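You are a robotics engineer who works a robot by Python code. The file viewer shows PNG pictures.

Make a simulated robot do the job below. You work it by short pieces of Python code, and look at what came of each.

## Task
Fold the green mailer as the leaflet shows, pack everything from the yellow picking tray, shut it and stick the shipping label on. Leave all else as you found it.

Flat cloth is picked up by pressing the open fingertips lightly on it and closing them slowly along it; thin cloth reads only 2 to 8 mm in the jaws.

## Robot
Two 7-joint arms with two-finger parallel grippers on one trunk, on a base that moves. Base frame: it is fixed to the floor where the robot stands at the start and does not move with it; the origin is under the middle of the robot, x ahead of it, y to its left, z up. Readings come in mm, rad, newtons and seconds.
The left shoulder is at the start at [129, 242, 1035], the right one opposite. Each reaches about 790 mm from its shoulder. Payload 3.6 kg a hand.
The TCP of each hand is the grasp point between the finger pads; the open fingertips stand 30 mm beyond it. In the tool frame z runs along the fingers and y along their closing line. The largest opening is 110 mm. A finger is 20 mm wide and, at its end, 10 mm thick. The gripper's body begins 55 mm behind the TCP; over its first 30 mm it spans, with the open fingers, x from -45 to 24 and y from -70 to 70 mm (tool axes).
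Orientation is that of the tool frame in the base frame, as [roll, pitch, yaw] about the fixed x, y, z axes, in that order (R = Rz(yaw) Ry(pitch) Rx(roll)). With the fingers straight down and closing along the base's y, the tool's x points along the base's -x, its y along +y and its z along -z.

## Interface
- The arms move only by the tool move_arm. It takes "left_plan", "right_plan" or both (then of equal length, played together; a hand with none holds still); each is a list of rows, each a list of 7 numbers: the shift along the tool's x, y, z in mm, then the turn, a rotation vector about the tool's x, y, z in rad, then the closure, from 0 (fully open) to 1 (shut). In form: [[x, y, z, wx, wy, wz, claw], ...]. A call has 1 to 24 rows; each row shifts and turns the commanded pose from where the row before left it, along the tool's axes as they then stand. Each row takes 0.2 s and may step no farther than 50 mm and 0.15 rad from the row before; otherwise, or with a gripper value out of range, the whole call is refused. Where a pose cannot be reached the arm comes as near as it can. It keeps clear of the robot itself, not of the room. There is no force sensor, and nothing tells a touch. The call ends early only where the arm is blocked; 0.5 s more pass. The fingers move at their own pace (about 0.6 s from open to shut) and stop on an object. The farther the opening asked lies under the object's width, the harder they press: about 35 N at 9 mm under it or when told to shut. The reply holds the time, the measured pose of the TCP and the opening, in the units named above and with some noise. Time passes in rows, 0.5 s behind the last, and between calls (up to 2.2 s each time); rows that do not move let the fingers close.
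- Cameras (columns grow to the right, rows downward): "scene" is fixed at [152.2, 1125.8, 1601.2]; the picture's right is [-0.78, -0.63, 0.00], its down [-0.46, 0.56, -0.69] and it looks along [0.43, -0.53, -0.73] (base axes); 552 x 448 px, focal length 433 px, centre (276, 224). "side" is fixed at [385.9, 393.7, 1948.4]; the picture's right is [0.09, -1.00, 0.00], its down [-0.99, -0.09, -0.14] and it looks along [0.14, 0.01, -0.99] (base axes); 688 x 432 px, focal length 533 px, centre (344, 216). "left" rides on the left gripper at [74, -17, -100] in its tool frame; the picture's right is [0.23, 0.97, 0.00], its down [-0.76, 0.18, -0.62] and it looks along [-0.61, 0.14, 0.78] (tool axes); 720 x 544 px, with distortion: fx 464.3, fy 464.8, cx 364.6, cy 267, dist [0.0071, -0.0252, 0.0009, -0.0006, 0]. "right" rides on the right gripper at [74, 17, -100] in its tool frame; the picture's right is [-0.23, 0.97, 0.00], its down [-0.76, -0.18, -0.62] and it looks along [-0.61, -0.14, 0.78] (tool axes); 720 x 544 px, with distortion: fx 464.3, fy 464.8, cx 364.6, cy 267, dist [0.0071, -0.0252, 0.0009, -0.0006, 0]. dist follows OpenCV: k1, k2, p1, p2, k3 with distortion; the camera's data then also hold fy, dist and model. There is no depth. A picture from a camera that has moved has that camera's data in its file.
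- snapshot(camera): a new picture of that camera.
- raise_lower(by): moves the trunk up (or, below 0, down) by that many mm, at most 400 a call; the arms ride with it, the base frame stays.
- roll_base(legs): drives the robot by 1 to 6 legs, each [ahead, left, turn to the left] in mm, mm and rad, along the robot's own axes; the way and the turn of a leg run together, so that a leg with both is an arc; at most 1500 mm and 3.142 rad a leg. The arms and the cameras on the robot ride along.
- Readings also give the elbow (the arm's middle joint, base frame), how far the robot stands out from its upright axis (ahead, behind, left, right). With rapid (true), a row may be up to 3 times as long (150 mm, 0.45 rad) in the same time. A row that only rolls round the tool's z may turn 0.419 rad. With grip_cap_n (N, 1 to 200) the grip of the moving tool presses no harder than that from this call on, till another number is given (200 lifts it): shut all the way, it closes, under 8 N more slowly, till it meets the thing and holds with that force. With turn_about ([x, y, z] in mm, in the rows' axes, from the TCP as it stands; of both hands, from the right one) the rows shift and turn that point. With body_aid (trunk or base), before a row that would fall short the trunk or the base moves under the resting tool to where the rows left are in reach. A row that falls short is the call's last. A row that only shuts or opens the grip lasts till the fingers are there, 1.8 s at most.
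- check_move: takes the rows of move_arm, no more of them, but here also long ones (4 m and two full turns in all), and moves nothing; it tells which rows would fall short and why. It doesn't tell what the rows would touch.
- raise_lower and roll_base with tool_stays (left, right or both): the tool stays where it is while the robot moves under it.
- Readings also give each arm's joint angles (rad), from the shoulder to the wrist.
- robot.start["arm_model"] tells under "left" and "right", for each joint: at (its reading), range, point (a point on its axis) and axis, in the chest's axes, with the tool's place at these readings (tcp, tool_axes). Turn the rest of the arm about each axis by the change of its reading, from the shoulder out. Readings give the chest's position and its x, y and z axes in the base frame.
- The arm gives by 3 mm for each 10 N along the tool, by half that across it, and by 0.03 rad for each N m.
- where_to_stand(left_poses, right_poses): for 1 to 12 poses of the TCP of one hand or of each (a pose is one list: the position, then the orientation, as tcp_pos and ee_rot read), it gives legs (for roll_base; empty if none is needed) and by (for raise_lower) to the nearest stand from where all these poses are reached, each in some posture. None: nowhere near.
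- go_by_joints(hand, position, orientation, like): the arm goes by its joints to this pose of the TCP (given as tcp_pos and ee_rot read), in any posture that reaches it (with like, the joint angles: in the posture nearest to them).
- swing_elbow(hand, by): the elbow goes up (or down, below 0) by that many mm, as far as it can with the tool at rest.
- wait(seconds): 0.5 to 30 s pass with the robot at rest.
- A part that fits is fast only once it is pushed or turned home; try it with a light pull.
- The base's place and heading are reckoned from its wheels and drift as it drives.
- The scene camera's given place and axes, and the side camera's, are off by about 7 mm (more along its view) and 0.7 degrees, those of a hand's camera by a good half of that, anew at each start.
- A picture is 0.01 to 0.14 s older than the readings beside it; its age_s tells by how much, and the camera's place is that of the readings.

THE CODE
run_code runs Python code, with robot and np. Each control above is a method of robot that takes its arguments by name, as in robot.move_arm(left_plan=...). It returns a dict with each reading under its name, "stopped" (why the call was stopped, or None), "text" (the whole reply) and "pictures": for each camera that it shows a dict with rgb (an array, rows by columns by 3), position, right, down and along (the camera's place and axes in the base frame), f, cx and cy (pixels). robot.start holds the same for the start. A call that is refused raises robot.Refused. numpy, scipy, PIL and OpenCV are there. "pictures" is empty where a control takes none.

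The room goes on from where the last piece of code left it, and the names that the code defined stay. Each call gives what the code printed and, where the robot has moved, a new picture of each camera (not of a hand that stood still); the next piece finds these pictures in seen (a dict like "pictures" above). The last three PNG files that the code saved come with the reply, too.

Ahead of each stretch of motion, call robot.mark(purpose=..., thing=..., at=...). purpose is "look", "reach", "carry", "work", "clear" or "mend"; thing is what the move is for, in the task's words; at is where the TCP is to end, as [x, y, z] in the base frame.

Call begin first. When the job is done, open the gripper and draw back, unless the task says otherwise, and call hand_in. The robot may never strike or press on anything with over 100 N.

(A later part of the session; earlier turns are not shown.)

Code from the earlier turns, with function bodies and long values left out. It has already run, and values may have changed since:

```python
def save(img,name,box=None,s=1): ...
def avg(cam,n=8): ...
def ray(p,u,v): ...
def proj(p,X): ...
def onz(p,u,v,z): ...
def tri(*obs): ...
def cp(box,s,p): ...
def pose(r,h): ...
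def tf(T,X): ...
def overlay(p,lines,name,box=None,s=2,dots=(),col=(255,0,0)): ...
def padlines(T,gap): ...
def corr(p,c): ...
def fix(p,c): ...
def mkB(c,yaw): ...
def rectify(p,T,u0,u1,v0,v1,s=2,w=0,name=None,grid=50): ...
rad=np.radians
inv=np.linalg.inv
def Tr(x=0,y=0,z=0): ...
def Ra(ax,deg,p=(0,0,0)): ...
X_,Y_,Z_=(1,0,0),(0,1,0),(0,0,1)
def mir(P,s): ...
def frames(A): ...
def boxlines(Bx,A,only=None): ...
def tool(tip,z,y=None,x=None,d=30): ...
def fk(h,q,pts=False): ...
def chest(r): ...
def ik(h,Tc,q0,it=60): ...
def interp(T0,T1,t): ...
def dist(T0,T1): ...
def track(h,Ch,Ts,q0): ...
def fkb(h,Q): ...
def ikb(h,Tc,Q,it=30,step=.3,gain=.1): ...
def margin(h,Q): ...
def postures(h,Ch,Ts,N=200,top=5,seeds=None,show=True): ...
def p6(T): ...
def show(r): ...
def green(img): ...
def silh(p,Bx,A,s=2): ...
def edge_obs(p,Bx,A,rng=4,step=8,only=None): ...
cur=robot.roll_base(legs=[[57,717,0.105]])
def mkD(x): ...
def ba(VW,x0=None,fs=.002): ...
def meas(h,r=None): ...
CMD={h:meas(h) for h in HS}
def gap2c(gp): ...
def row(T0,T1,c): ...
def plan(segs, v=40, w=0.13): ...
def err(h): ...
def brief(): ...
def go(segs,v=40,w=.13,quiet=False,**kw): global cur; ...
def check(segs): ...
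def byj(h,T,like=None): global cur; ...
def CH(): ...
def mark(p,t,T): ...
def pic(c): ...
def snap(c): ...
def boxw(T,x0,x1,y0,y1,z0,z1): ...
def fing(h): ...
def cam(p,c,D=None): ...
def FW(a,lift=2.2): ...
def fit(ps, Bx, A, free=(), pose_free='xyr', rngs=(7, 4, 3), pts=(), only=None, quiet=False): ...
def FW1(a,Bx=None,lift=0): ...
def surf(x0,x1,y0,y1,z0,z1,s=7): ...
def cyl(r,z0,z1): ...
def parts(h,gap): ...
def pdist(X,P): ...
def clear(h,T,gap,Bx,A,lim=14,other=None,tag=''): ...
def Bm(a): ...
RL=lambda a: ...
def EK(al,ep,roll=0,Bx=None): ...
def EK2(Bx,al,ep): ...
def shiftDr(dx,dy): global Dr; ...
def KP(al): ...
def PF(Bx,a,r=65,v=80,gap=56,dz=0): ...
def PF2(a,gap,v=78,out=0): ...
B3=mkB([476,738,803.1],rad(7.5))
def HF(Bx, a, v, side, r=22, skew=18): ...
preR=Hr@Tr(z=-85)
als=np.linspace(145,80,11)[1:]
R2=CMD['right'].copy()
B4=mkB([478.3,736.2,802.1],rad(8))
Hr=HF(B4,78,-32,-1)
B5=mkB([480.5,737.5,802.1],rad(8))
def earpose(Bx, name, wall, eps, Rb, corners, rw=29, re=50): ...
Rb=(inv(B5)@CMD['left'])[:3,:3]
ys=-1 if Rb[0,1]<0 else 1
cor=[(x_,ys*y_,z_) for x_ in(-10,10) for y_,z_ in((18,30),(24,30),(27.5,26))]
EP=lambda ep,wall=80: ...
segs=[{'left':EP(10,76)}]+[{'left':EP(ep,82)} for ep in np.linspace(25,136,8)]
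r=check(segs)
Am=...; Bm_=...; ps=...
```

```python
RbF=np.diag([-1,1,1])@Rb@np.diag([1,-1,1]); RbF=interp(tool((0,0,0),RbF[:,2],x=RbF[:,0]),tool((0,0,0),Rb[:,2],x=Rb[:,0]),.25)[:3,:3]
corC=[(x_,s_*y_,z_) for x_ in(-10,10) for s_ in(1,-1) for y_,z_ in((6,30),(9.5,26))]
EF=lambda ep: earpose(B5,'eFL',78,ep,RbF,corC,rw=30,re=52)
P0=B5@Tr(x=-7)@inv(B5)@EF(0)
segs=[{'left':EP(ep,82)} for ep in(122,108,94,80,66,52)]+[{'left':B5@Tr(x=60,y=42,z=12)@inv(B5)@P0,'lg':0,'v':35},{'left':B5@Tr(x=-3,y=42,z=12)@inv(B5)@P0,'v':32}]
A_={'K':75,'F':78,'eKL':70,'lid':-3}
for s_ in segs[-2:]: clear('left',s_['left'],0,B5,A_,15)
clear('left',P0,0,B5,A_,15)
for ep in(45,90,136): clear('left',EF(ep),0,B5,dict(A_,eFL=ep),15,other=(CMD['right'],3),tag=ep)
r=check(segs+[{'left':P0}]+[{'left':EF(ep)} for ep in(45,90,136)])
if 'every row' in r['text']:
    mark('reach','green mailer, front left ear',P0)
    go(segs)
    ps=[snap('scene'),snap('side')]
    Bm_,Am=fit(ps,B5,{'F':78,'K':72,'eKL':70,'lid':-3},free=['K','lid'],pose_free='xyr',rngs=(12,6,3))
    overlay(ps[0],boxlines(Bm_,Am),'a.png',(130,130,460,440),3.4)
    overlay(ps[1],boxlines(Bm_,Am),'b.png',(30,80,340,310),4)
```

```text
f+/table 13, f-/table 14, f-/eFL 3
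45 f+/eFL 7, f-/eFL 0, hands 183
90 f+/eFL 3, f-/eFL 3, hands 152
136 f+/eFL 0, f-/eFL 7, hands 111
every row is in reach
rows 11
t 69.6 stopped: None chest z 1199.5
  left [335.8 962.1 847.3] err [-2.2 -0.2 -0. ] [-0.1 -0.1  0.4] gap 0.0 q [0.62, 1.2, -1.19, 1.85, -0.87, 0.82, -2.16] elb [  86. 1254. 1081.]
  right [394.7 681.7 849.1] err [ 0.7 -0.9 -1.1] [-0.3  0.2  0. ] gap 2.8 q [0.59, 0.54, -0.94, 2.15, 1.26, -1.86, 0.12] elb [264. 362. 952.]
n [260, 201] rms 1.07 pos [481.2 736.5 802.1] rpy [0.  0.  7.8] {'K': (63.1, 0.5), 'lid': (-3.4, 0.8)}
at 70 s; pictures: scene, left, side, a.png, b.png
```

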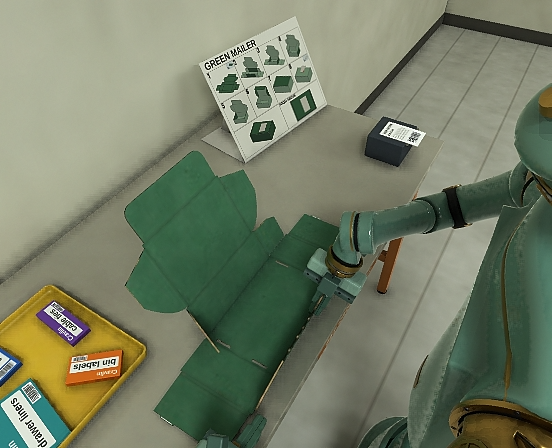

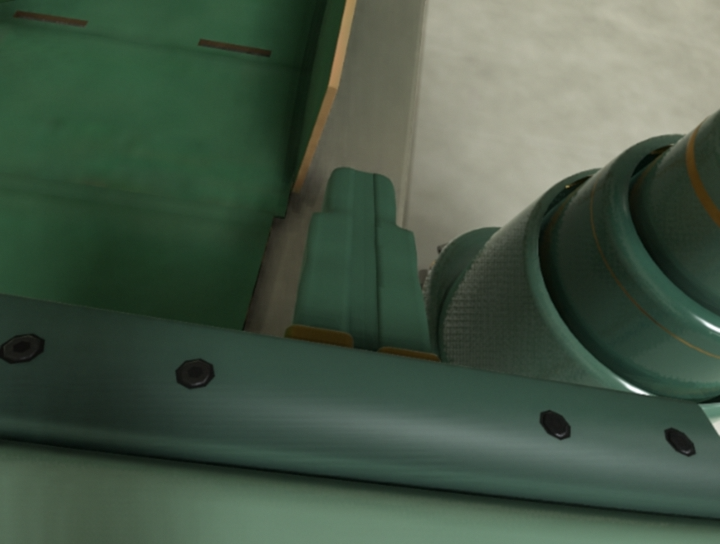

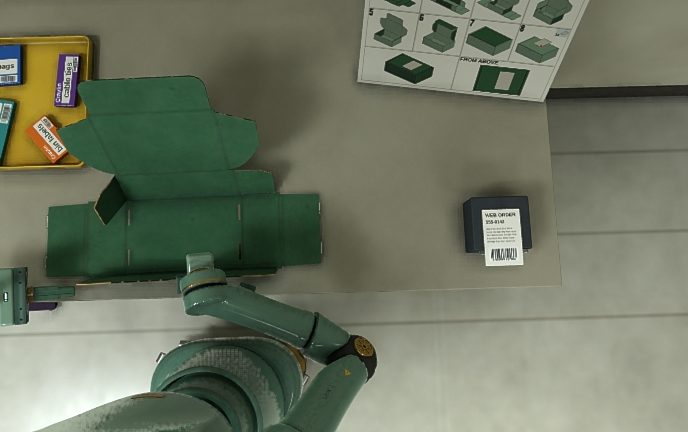

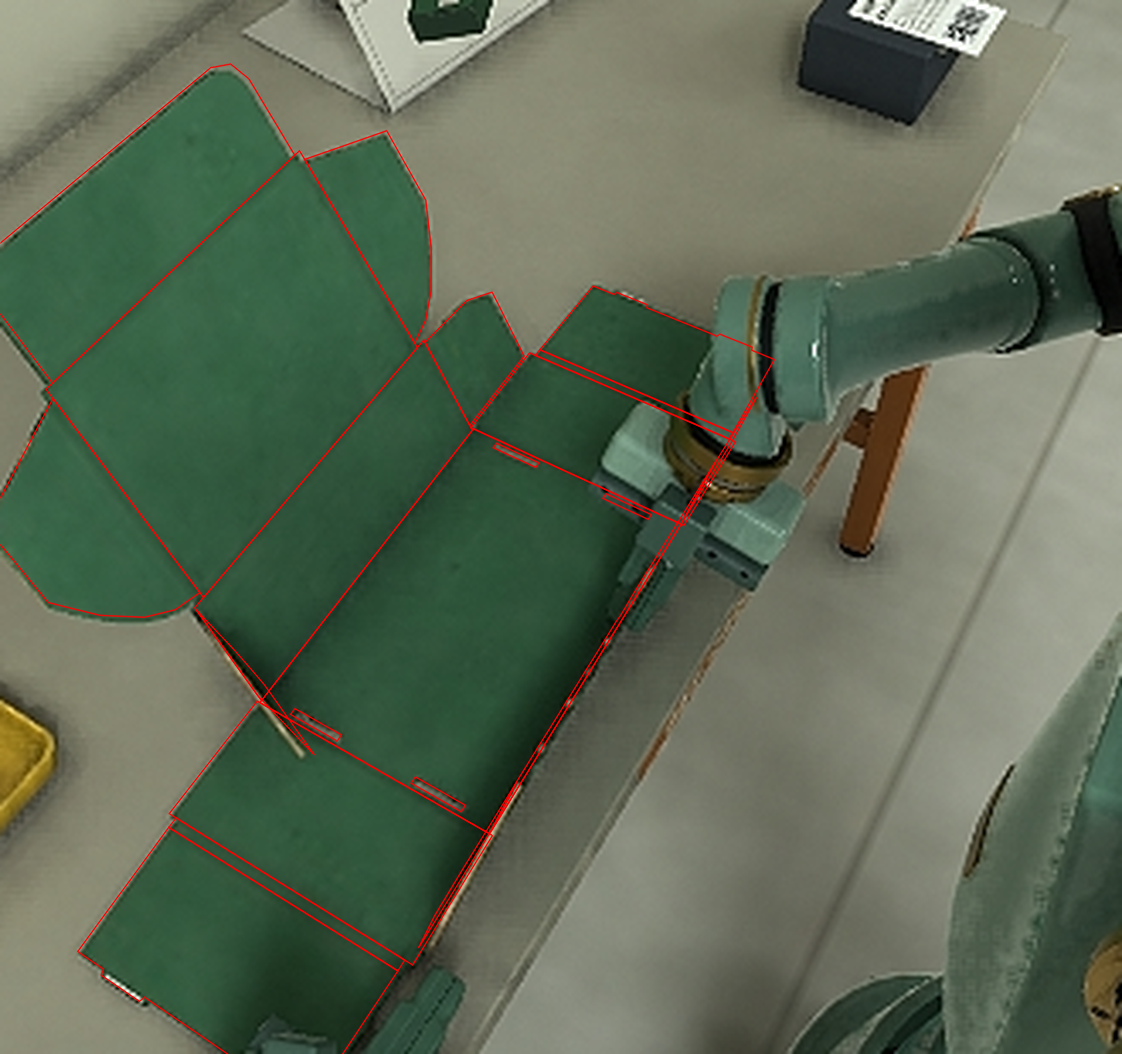

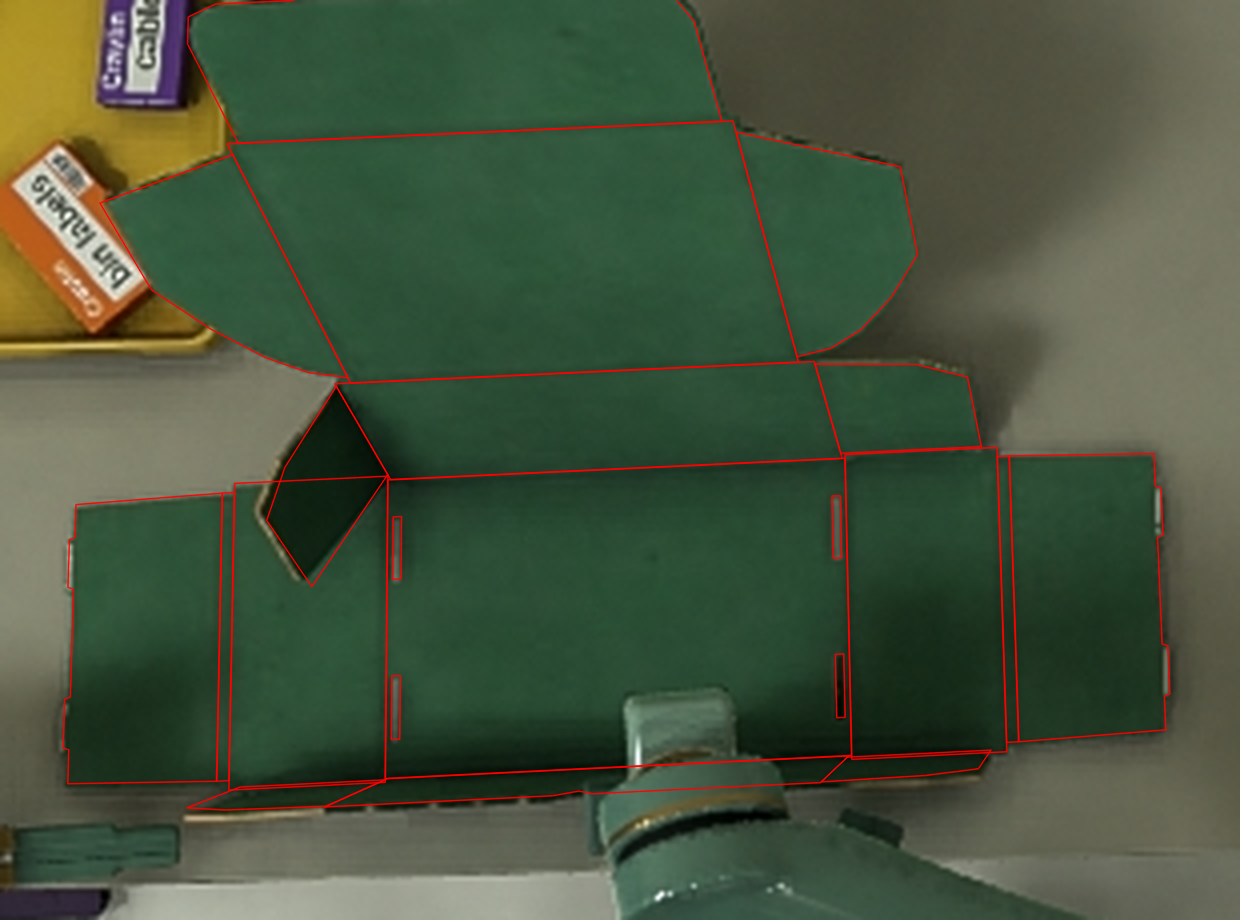

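```python
segs=[{'left':P0,'v':25}]+[{'left':EF(ep)} for ep in np.linspace(12,136,9)]+[{'n':1}]+[{'left':EF(ep)} for ep in(120,104,88,72,56)]
up=B5@Tr(x=25,y=25,z=60)@inv(B5)@EF(56)
segs+=[{'left':B5@Tr(y=14,z=6)@inv(B5)@EF(56)},{'left':up}]
r=check([s for s in segs if 'left' in s])
if 'every row' in r['text']:
    mark('work','green mailer, front left ear',EF(136))
    go(segs)
    ps=[snap('scene'),snap('side')]
    Bm_,Am=fit(ps,B5,{'F':78,'K':63,'eKL':68,'eFL':68,'lid':-3},free=['K','lid'],pose_free='xyr',rngs=(7,5,3))
    overlay(ps[0],boxlines(Bm_,Am),'a.png',(130,230,360,440),5)
    overlay(snap('left'),boxlines(Bm_,Am),'b.png',None,1.6)
    overlay(ps[1],boxlines(Bm_,Am),'c.png',(30,150,230,310),6)
```

```text
every row is in reach
rows 20
t 74.1 stopped: None chest z 1200.4
  left [421.3 940.1 903.1] err [-1.7 -0.1  0.6] [-0.   0.1  0. ] gap 0.0 q [0.89, 1.06, -1.21, 1.76, -1.02, 0.92, -1.88] elb [ 142. 1240. 1078.]
  right [394.6 681.7 849.1] err [ 0.6 -0.9 -1.1] [-0.2  0.2  0. ] gap 2.8 q [0.59, 0.54, -0.94, 2.15, 1.26, -1.86, 0.12] elb [263. 365. 950.]
n [233, 197] rms 0.93 pos [480.1 736.2 802.1] rpy [0. 0. 8.] {'K': (61.4, 0.5), 'lid': (-3.7, 0.7)}
at 74 s; pictures: scene, left, side, a.png, b.png, c.png
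```

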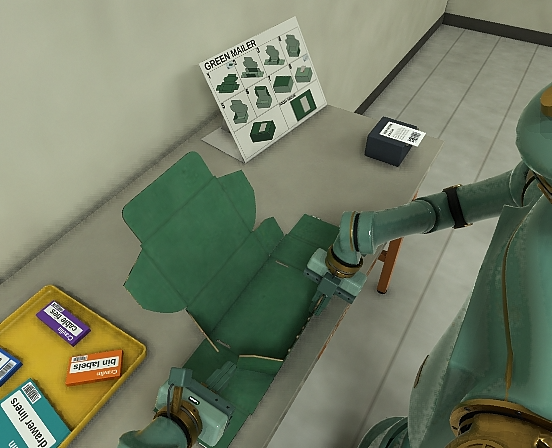

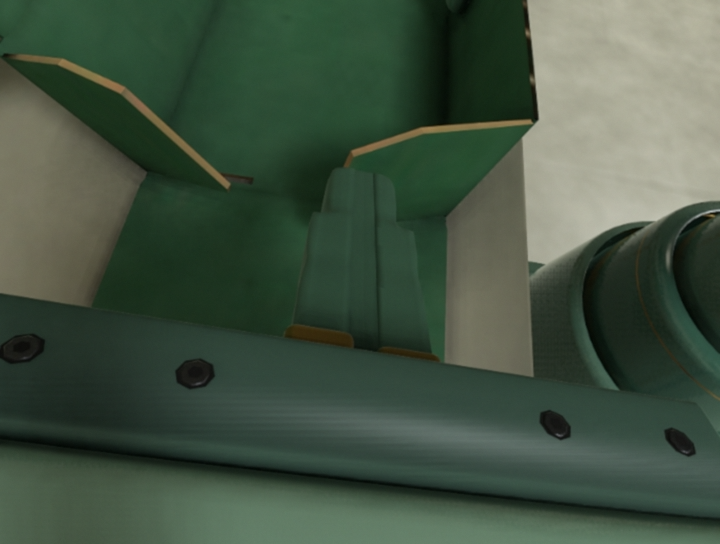

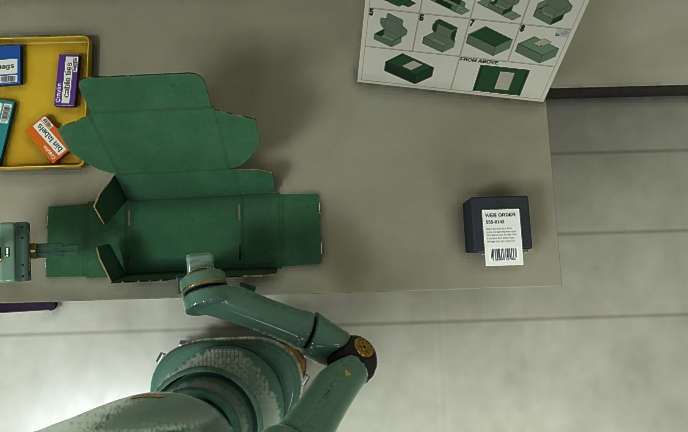

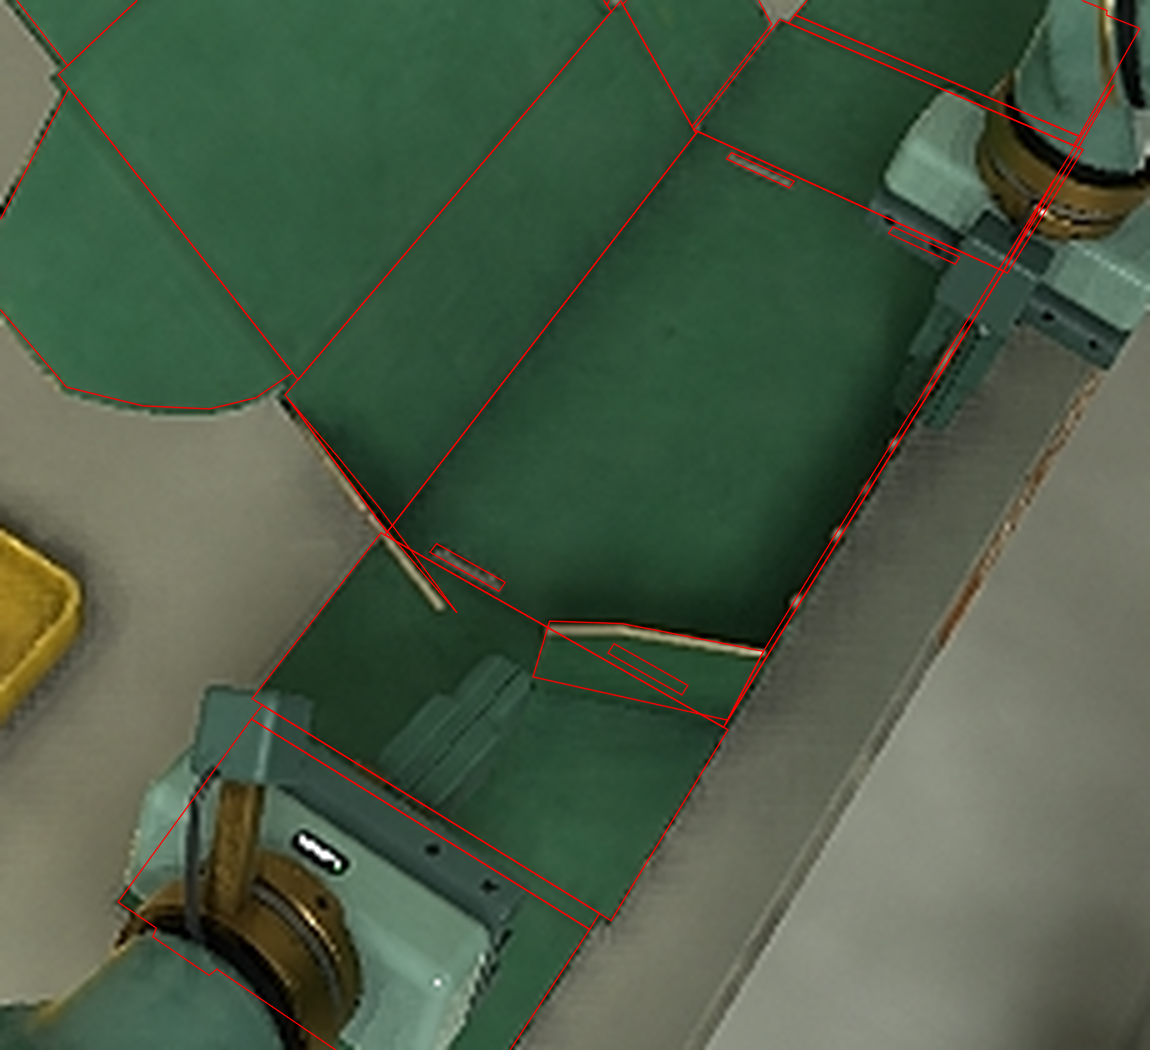

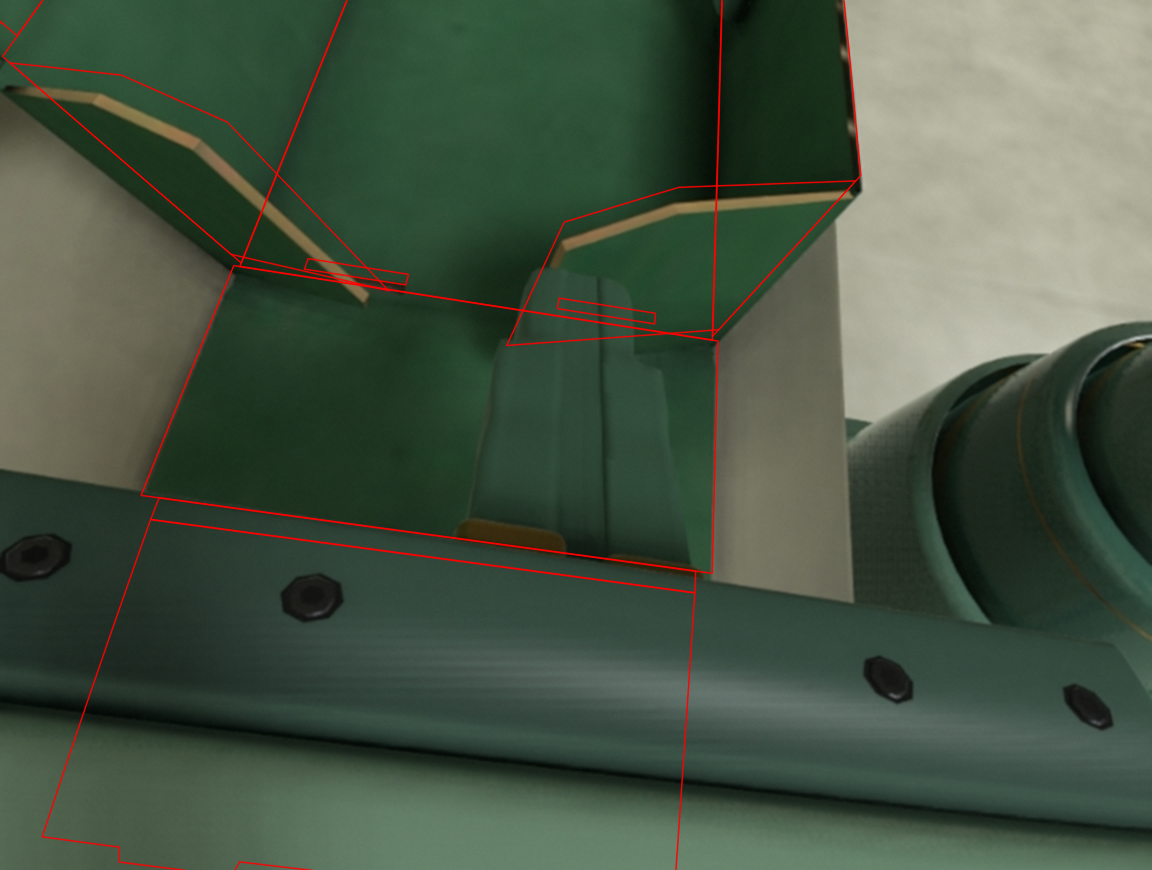

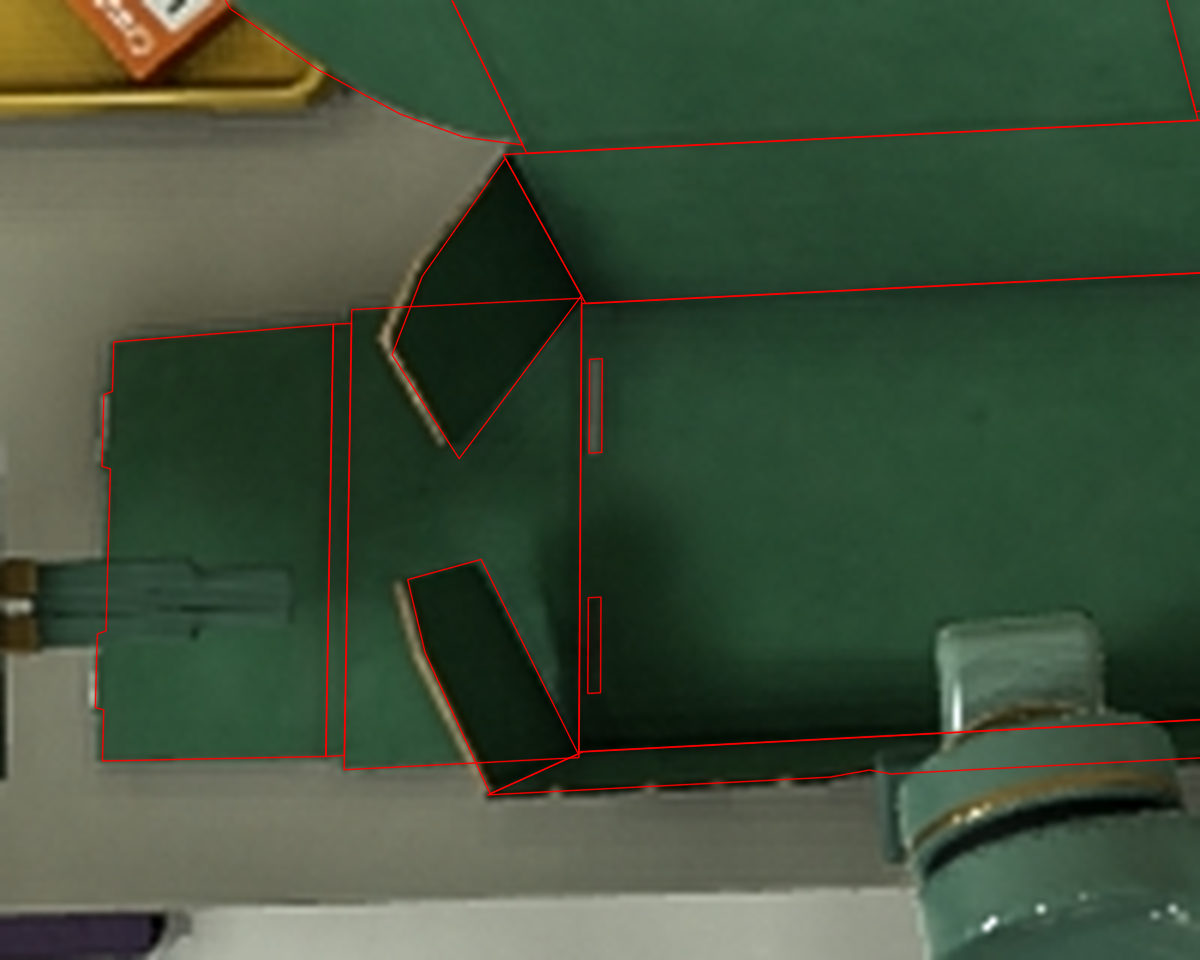

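```python
ZB=800.8; TH=1.35
pl=snap('left'); q=lambda a,b:cp((0,0),1.6,(a,b))
pt=[(pl,'eKL',(160,122),q(8,90)),(pl,'eKL',(156,173),q(97,100)),(pl,'eKL',(144,198),q(198,145)),(pl,'eKL',(85,198),q(366,298)),
(pl,'eFL',(-159,122),q(853,195)),(pl,'eFL',(-155.5,173),q(677,208)),(pl,'eFL',(-143,198),q(565,246)),(pl,'base',(-81.5,123),q(716,346)),(pl,'base',(81.5,123),q(234,277)),(pl,'base',(26,118.3),q(405,289))]
B5[2,3]=ZB
Bh,Ah=fit([],B5,Am,free=['K','F','eKL','eFL'],pts=pt,rngs=(0,),pose_free='xyzr')
Bh,Ah=fit([],B5,Am,free=['K','F','eKL','eFL'],pts=pt,rngs=(0,),pose_free='xyr')
Bm_,Am=fit(ps,B5,Ah,free=['K','lid'],pose_free='xyr',rngs=(5,3))
overlay(pl,boxlines(Bh,Ah),'b.png',None,1.6)
```

```text
n [] rms 5.22 pos [482.  737.1 797.1] rpy [0.  0.  8.5] {'K': (58.3, 0.3), 'F': (77.5, 0.2), 'eKL': (65.8, 0.2), 'eFL': (66.0, 0.2)}
n [] rms 6.95 pos [480.4 739.7 800.8] rpy [0.  0.  8.4] {'K': (59.3, 0.1), 'F': (78.3, 0.2), 'eKL': (65.5, 0.2), 'eFL': (66.1, 0.3)}
n [228, 196] rms 0.87 pos [480.3 735.9 800.8] rpy [0. 0. 8.] {'K': (62.0, 0.5), 'lid': (-4.8, 0.7)}
at 74 s; pictures: b.png
```

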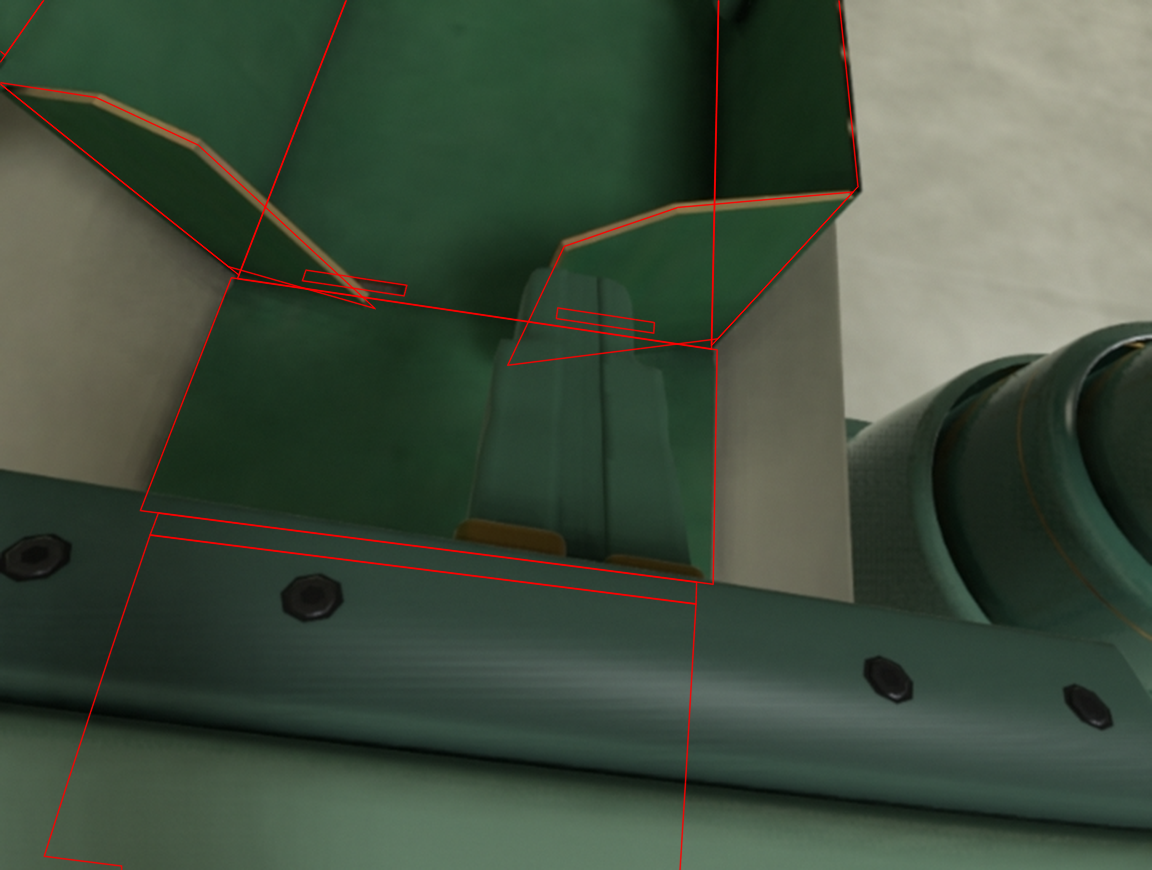

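```python
B5=interp(Bm_,Bh,.6); B5[2,3]=ZB
tl=rad(24)
Tfin=tool((33,122,TH+10*np.sin(tl)),(np.sin(tl),0,-np.cos(tl)),x=(-1,0,0))
Ee=inv(frames({'K':86.5,'eKL':90})['eKL'])@Tfin
def HK(al,ep,Bx=None): return (B5 if Bx is None else Bx)@frames({'K':al,'eKL':ep})['eKL']@Ee
A0={'K':60,'eKL':65.5,'F':78,'eFL':66,'lid':-4}
pin=HK(59.5,65.5); pre=pin@Tr(z=-80)
for n_,T in(('pre',pre),('pin',pin)): clear('left',T,30,B5,A0,20,other=(CMD['right'],3),tag=n_)
for al,ep in((72,78),(80,86),(86.5,90)): clear('left',HK(al,ep),3,B5,dict(A0,K=al,eKL=ep,F=88),12,other=(HF(B5,88,-32,-1),3),tag=al)
mid=interp(CMD['left'],pre,.5); mid=Tr(z=25)@mid
for t in(.25,.5,.75): clear('left',interp(CMD['left'],mid,t),30,B5,A0,20,tag='a'); clear('left',interp(mid,pre,t),30,B5,A0,20,tag='b')
check([{'left':T} for T in(mid,pre,pin,HK(72,78),HK(86.5,90))]);
postures('left',CH(),[CMD['left'],mid,pre,pin,HK(86.5,90)],seeds=[cur['left_joint angles']],top=1);
```

```text
pre f-/eKL 20, hands 190
pin f+/eKL 15, f+/oL 19, f-/eKL 15, body/eKL 18, hands 156
72 f+/eKL 1, f-/eKL 1, hands 113
80 f+/table 9, f+/base 9, f+/eKL 1, f+/oL 8, f-/table 9, f-/base 8, f-/eKL 1, f-/oL 8, hands 91
86.5 f+/table 3, f+/base 1, f+/eKL 2, f+/oL 1, f-/table 3, f-/base 1, f-/eKL 1, f-/oL 3, body/eFL 3, cam/F 4, cam/eFL 5, hands 78
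a 
b 
a 
b 
a 
b 
every row is in reach
 mg 0.02 err 0.007 jump 0.27 [0.88, 1.05, -1.2, 1.74, -1.03, 0.93, -1.89] -> [1.66, 0.35, -2.16, 1.81, -2.61, 1.22, -1.68] elb [ 145. 1230. 1075.] [ 337. 1081. 1168.]
at 74 s; pictures: scene, side
```

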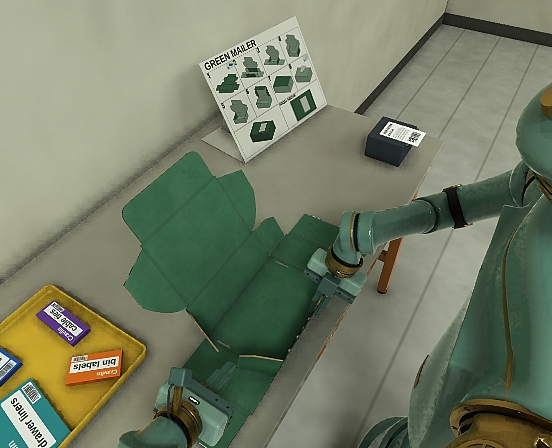

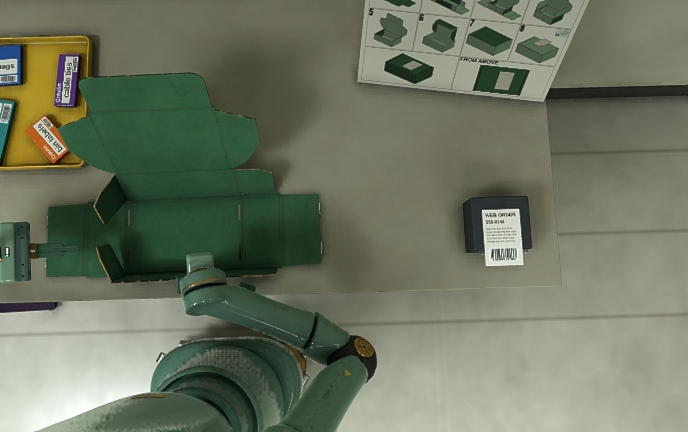

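```python
mark('reach','green mailer, back left ear',pin)
go([{'left':mid,'lg':30},{'left':pre}],w=.145)
pl=snap('left')
ps=[snap('scene'),snap('side')]
Bm_,Am=fit(ps,B5,A0,free=['K','lid'],pose_free='xyr',rngs=(7,5,3))
overlay(pl,boxlines(B5,dict(A0,K=59.5)),'b.png',None,1.6)
```

```text
rows 14
t 77.4 stopped: None chest z 1200.3
  left [509.9 907.6 932.9] err [-0.7  0.5  0.4] [-0.   0.3  0.1] gap 29.7 q [1.72, 0.54, -1.85, 1.5, -1.75, 1.42, -3.01] elb [ 308. 1139. 1194.]
  right [394.6 681.9 849.1] err [ 0.6 -0.7 -1.1] [-0.2  0.1 -0. ] gap 2.8 q [0.59, 0.54, -0.94, 2.15, 1.26, -1.86, 0.12] elb [263. 365. 950.]
n [192, 188] rms 0.85 pos [480.5 736.4 800.8] rpy [0.  0.  7.9] {'K': (60.9, 0.6), 'lid': (-3.4, 0.8)}
at 77 s; pictures: scene, left, side, b.png
```

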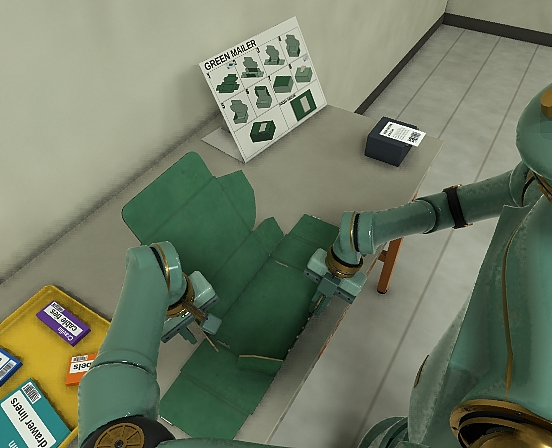

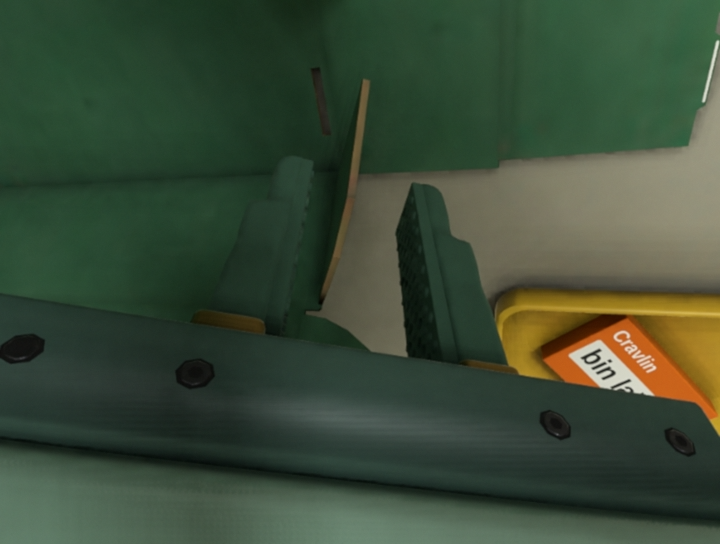

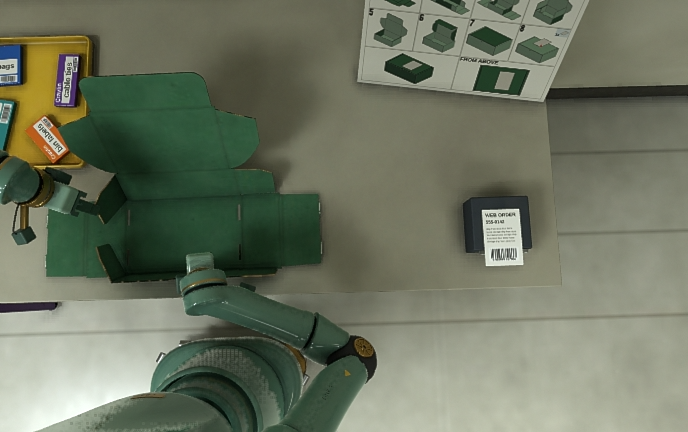

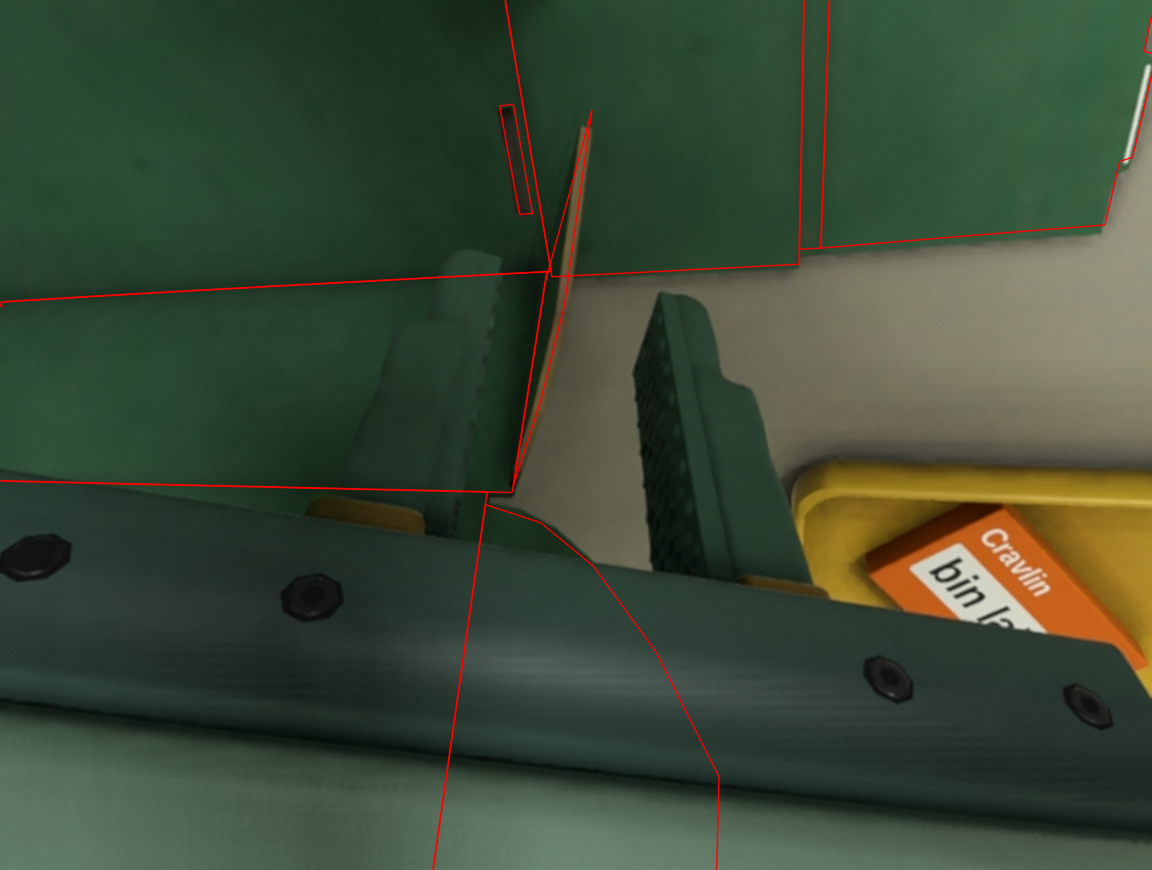

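```python
pin=HK(59,65.5)
Rh0=CMD['right'].copy()
def RF(a): return B5@Ra(Y_,a-78,(-80.5,0,0))@inv(B5)@Rh0
segs=[{'left':HK(59+27.5*t,65.5+24.5*min(1,t*1.15)),'right':RF(78+10*min(1,t*1.5))} for t in np.linspace(0,1,7)[1:]]
r=check([{'left':pin}]+segs)
if 'every row' in r['text']:
    mark('reach','green mailer, back left ear',pin)
    go([{'left':pin,'v':27},{'lg':0}])
    mark('work','green mailer, front and back walls',segs[-1]['left'])
    go(segs)
    ps=[snap('scene'),snap('side')]
    Bm_,Am=fit(ps,B5,dict(A0,K=86.5,eKL=90,F=88,lid=-3),free=['K','lid'],pose_free='xyr',rngs=(7,5,3))
    overlay(ps[0],boxlines(Bm_,Am),'a.png',(130,130,460,440),3.4)
    save(snap('right')['rgb'],'b.png',(100,150,460,400),3)
```

```text
every row is in reach
rows 4
t 78.9 stopped: None chest z 1200.3
  left [504.7 892.9 856.1] err [-1.5  1.8  1.5] [-0.2 -0.2  0.1] gap 2.2 q [1.57, 0.48, -1.87, 1.42, -1.79, 1.28, -2.97] elb [ 317. 1119. 1148.]
  right [394.8 682.  849.1] err [ 0.8 -0.6 -1.1] [-0.2  0.1 -0. ] gap 2.8 q [0.59, 0.54, -0.94, 2.15, 1.26, -1.86, 0.12] elb [263. 365. 950.]
rows 6
t 80.6 stopped: None chest z 1200.3
  left [482.8 861.4 835.9] err [-0.7 -0.5  2.3] [-0.4  0.3 -0.4] gap 2.1 q [1.57, 0.41, -2.03, 1.81, -2.66, 1.32, -1.8] elb [ 326. 1102. 1146.]
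  right [405.1 685.1 851.3] err [ 2.5  1.1 -0.4] [-0.3 -0.2 -0. ] gap 2.8 q [0.69, 0.51, -0.94, 2.03, 1.51, -1.93, 0.16] elb [285. 376. 968.]
n [164, 178] rms 0.77 pos [481.6 737.6 800.8] rpy [0.  0.  7.8] {'K': (86.9, 0.4), 'lid': (-2.8, 0.6)}
at 81 s; pictures: scene, right, left, side, a.png, b.png
```

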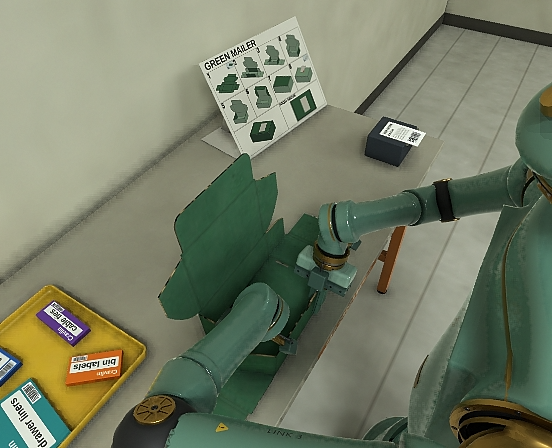

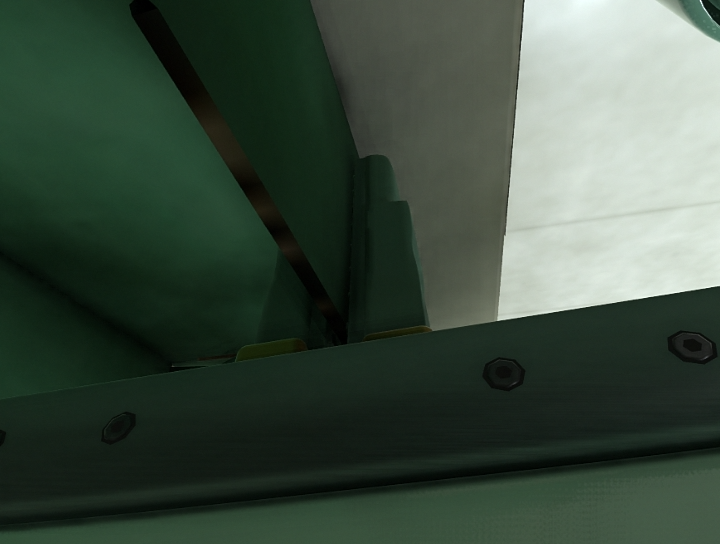

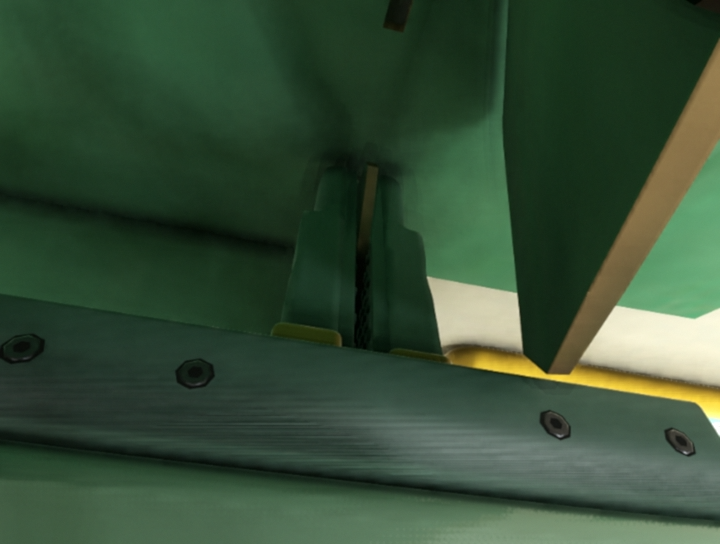

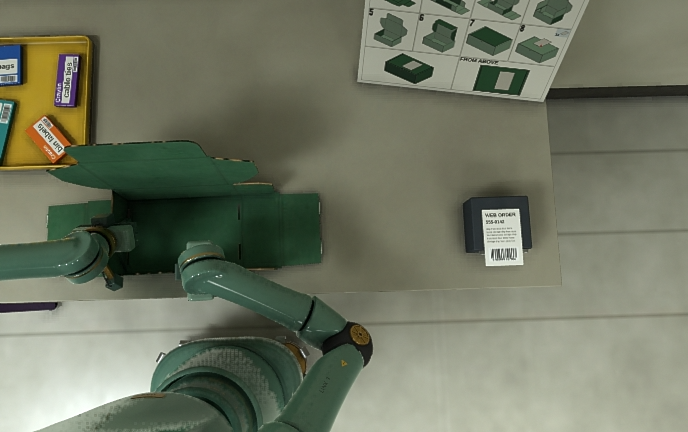

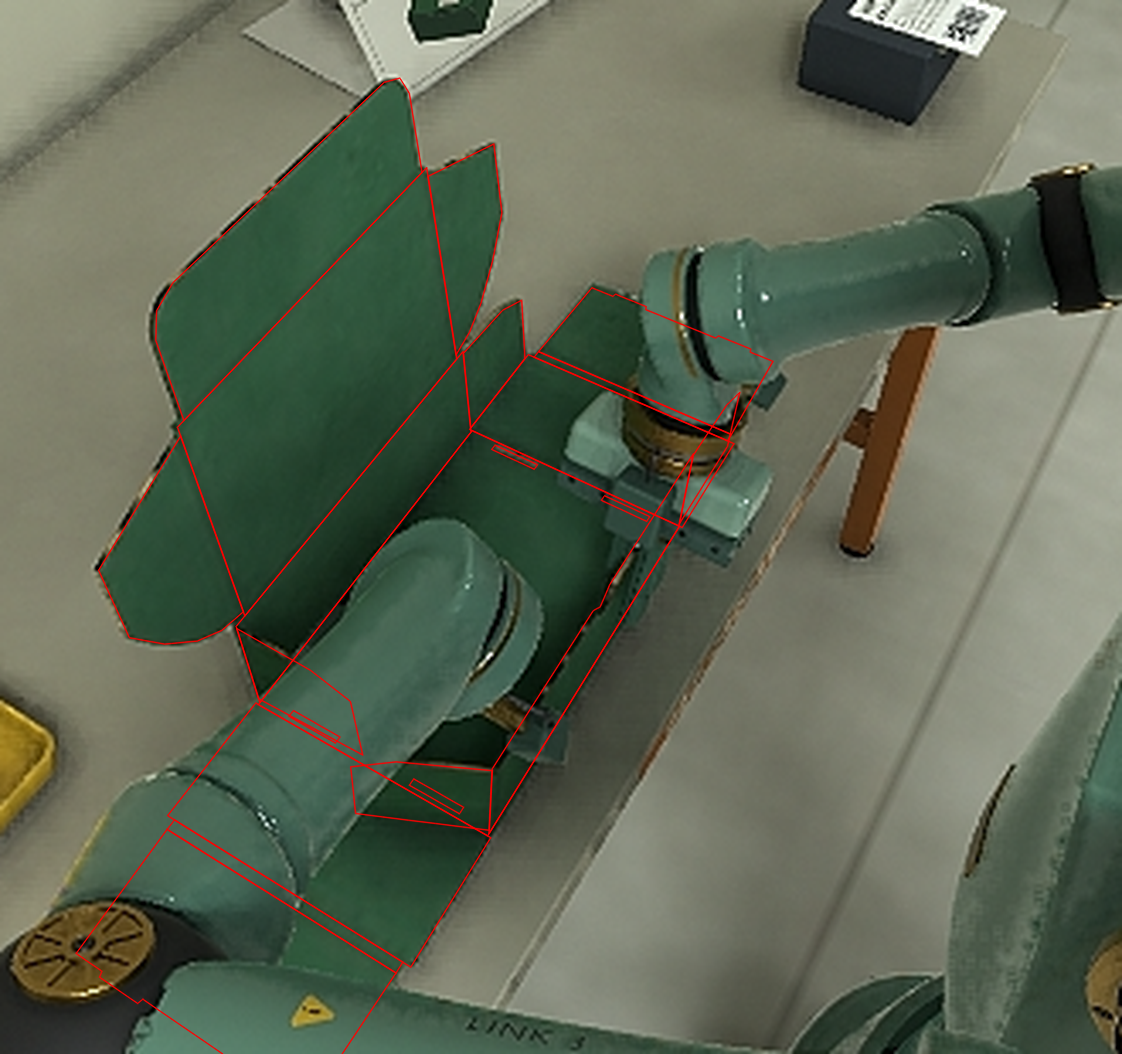

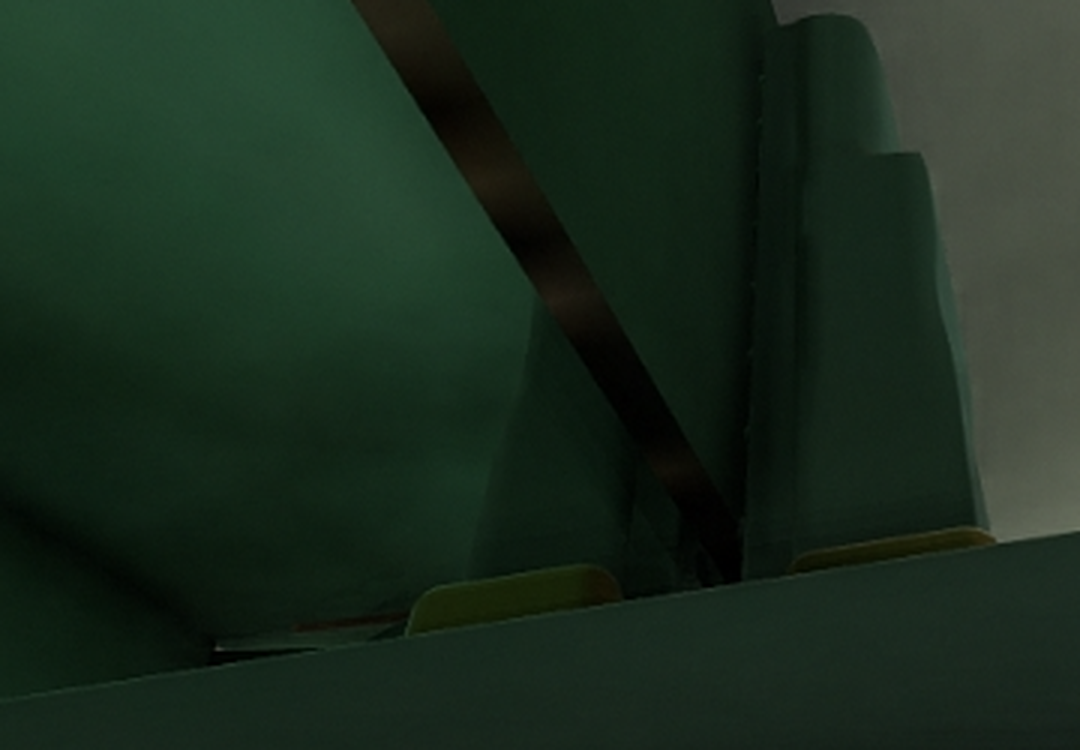

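```python
B6=interp(Bm_,B5,.3); B6[2,3]=ZB
def earpose(Bx,name,wall,eps,Rb,corners,rw=29,re=50):
    s=1 if name[2]=='L' else -1; k=1 if name[1]=='K' else -1
    F=frames({name[1]:wall,name:eps})[name]; P=tf(F,[k*(80.5+rw),s*(122+re),-TH]); n=F[:3,2]
    C=np.array(corners,float)@Rb.T; wgt=np.exp((C@n)/1.5); wgt/=wgt.sum(); c=wgt@C; c=c+n*((C@n).max()-c@n)
    T=np.eye(4); T[:3,:3]=Rb; T[:3,3]=P-c; return Bx@T
def ori(side,tilt,fwd=0):   # closing along v, camera to the front, leaning out by tilt and to the front by fwd
    return (Ra(X_,-side*tilt)@Ra(Y_,-fwd)@tool((0,0,0),(0,0,-1),x=(-1,0,0)))[:3,:3]
RbR=ori(-1,50,0); RbK=ori(-1,50,8)
EFr=lambda ep: earpose(B6,'eFR',87,ep,RbR,corC,rw=30,re=52)
EKr=lambda ep: earpose(B6,'eKR',87,ep,RbK,corC,rw=30,re=52)
def sh(T,u=0,v=0,w=0,Bx=None): Bx=B6 if Bx is None else Bx; return Bx@Tr(u,v,w)@inv(Bx)@T
A6={'K':87,'F':87,'eKL':90,'eFL':66,'lid':-3}
for ep in(0,45,90,136): clear('right',EFr(ep),0,B6,dict(A6,eFR=ep),14,other=(CMD['left'],3),tag=('F',ep))
for ep in(0,20,45,70,90,115,136): clear('right',EKr(ep),0,B6,dict(A6,eFR=66,eKR=ep),14,tag=('K',ep))
out=CMD['right']@Tr(z=-72); P0=sh(EFr(0),u=-9); via=sh(interp(out,P0,.65),u=-22,w=62)
for a_,b_ in((out,via),(via,P0)):
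    for t in(.25,.5,.75,1): clear('right',interp(a_,b_,t),20 if a_ is out else 0,B6,A6,14,tag='way')
segs=[{'right':out},{'right':via},{'right':P0}]
check(segs+[{'right':EFr(ep)} for ep in(45,90,136,60)]+[{'right':sh(EKr(0),u=9,v=-40)}]+[{'right':EKr(ep)} for ep in(0,45,90,136,60)]);
```

```text
('F', 0) f+/eFR 0, f-/eFR 1, hands 238
('F', 45) f+/eFR 1, f-/eFR 4, hands 222
('F', 90) f+/eFR 1, f-/eFR 5, hands 185
('F', 136) f+/eFR 0, f-/eFR 4, hands 149
('K', 0) f+/eKR 0, f-/eKR 0
('K', 20) f+/eKR 1, f-/eKR 3
('K', 45) f+/eKR 1, f-/eKR 4
('K', 70) f+/eKR 0, f-/eKR 5
('K', 90) f+/eKR 0, f-/eKR 5
('K', 115) f+/eKR 0, f-/eKR 5
('K', 136) f+/eKR 0, f-/eKR 4
way f-/F 9
way f-/F 13
way 
way 
way 
way 
way f+/eFR 13, f-/eFR 11
way f+/eFR 9, f-/eFR 10
every row is in reach
at 81 s; pictures: scene, side
```

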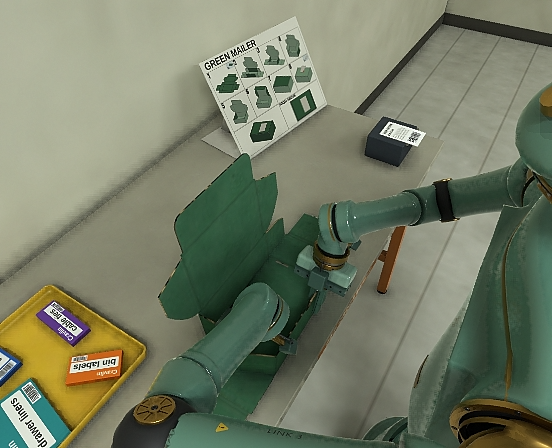

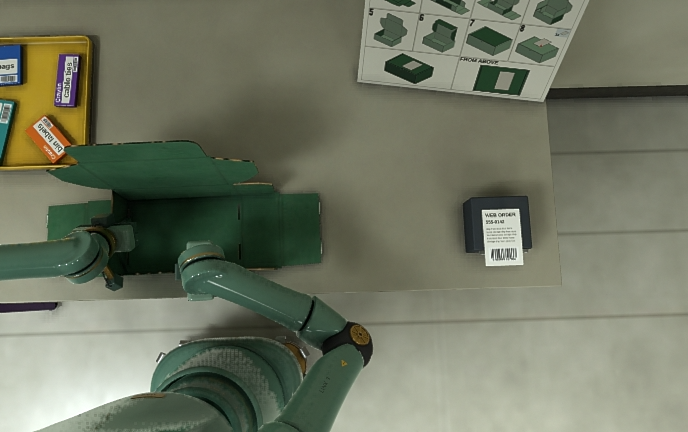

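```python
mark('reach','green mailer, front right ear',P0)
go([{'left':Tr(z=-1.5)@CMD['left'],'rg':26},{'right':out,'v':36},{'right':via,'rg':0}],w=.145)
ps=[snap('scene'),snap('side')]
Bm_,Am=fit(ps,B6,A6,free=['K','lid','F'],pose_free='xyr',rngs=(7,5,3))
overlay(ps[0],boxlines(Bm_,Am),'a.png',(200,190,400,400),5)
overlay(snap('right'),boxlines(Bm_,Am),'b.png',None,1.6)
save(snap('left')['rgb'],'c.png',None,1)
```

```text
rows 11
t 83.3 stopped: None chest z 1199.4
  left [483.3 862.3 835.4] err [-0.2  0.4  3.3] [-0.1 -0.2 -0.3] gap 2.1 q [1.57, 0.41, -2.04, 1.81, -2.68, 1.32, -1.79] elb [ 324. 1100. 1145.]
  right [385.3 573.1 934.7] err [ 1.7  0.7 -0.1] [0.2 0.1 0. ] gap 0.1 q [0.54, 1.02, -0.61, 2.19, 2.08, -1.56, 0.69] elb [ 232.  242. 1044.]
n [159, 223] rms 0.72 pos [482.7 736.9 800.8] rpy [0.  0.  8.9] {'K': (85.2, 0.5), 'lid': (-0.1, 0.6), 'F': (85.2, 0.4)}
at 83 s; pictures: scene, right, side, a.png, b.png, c.png
```

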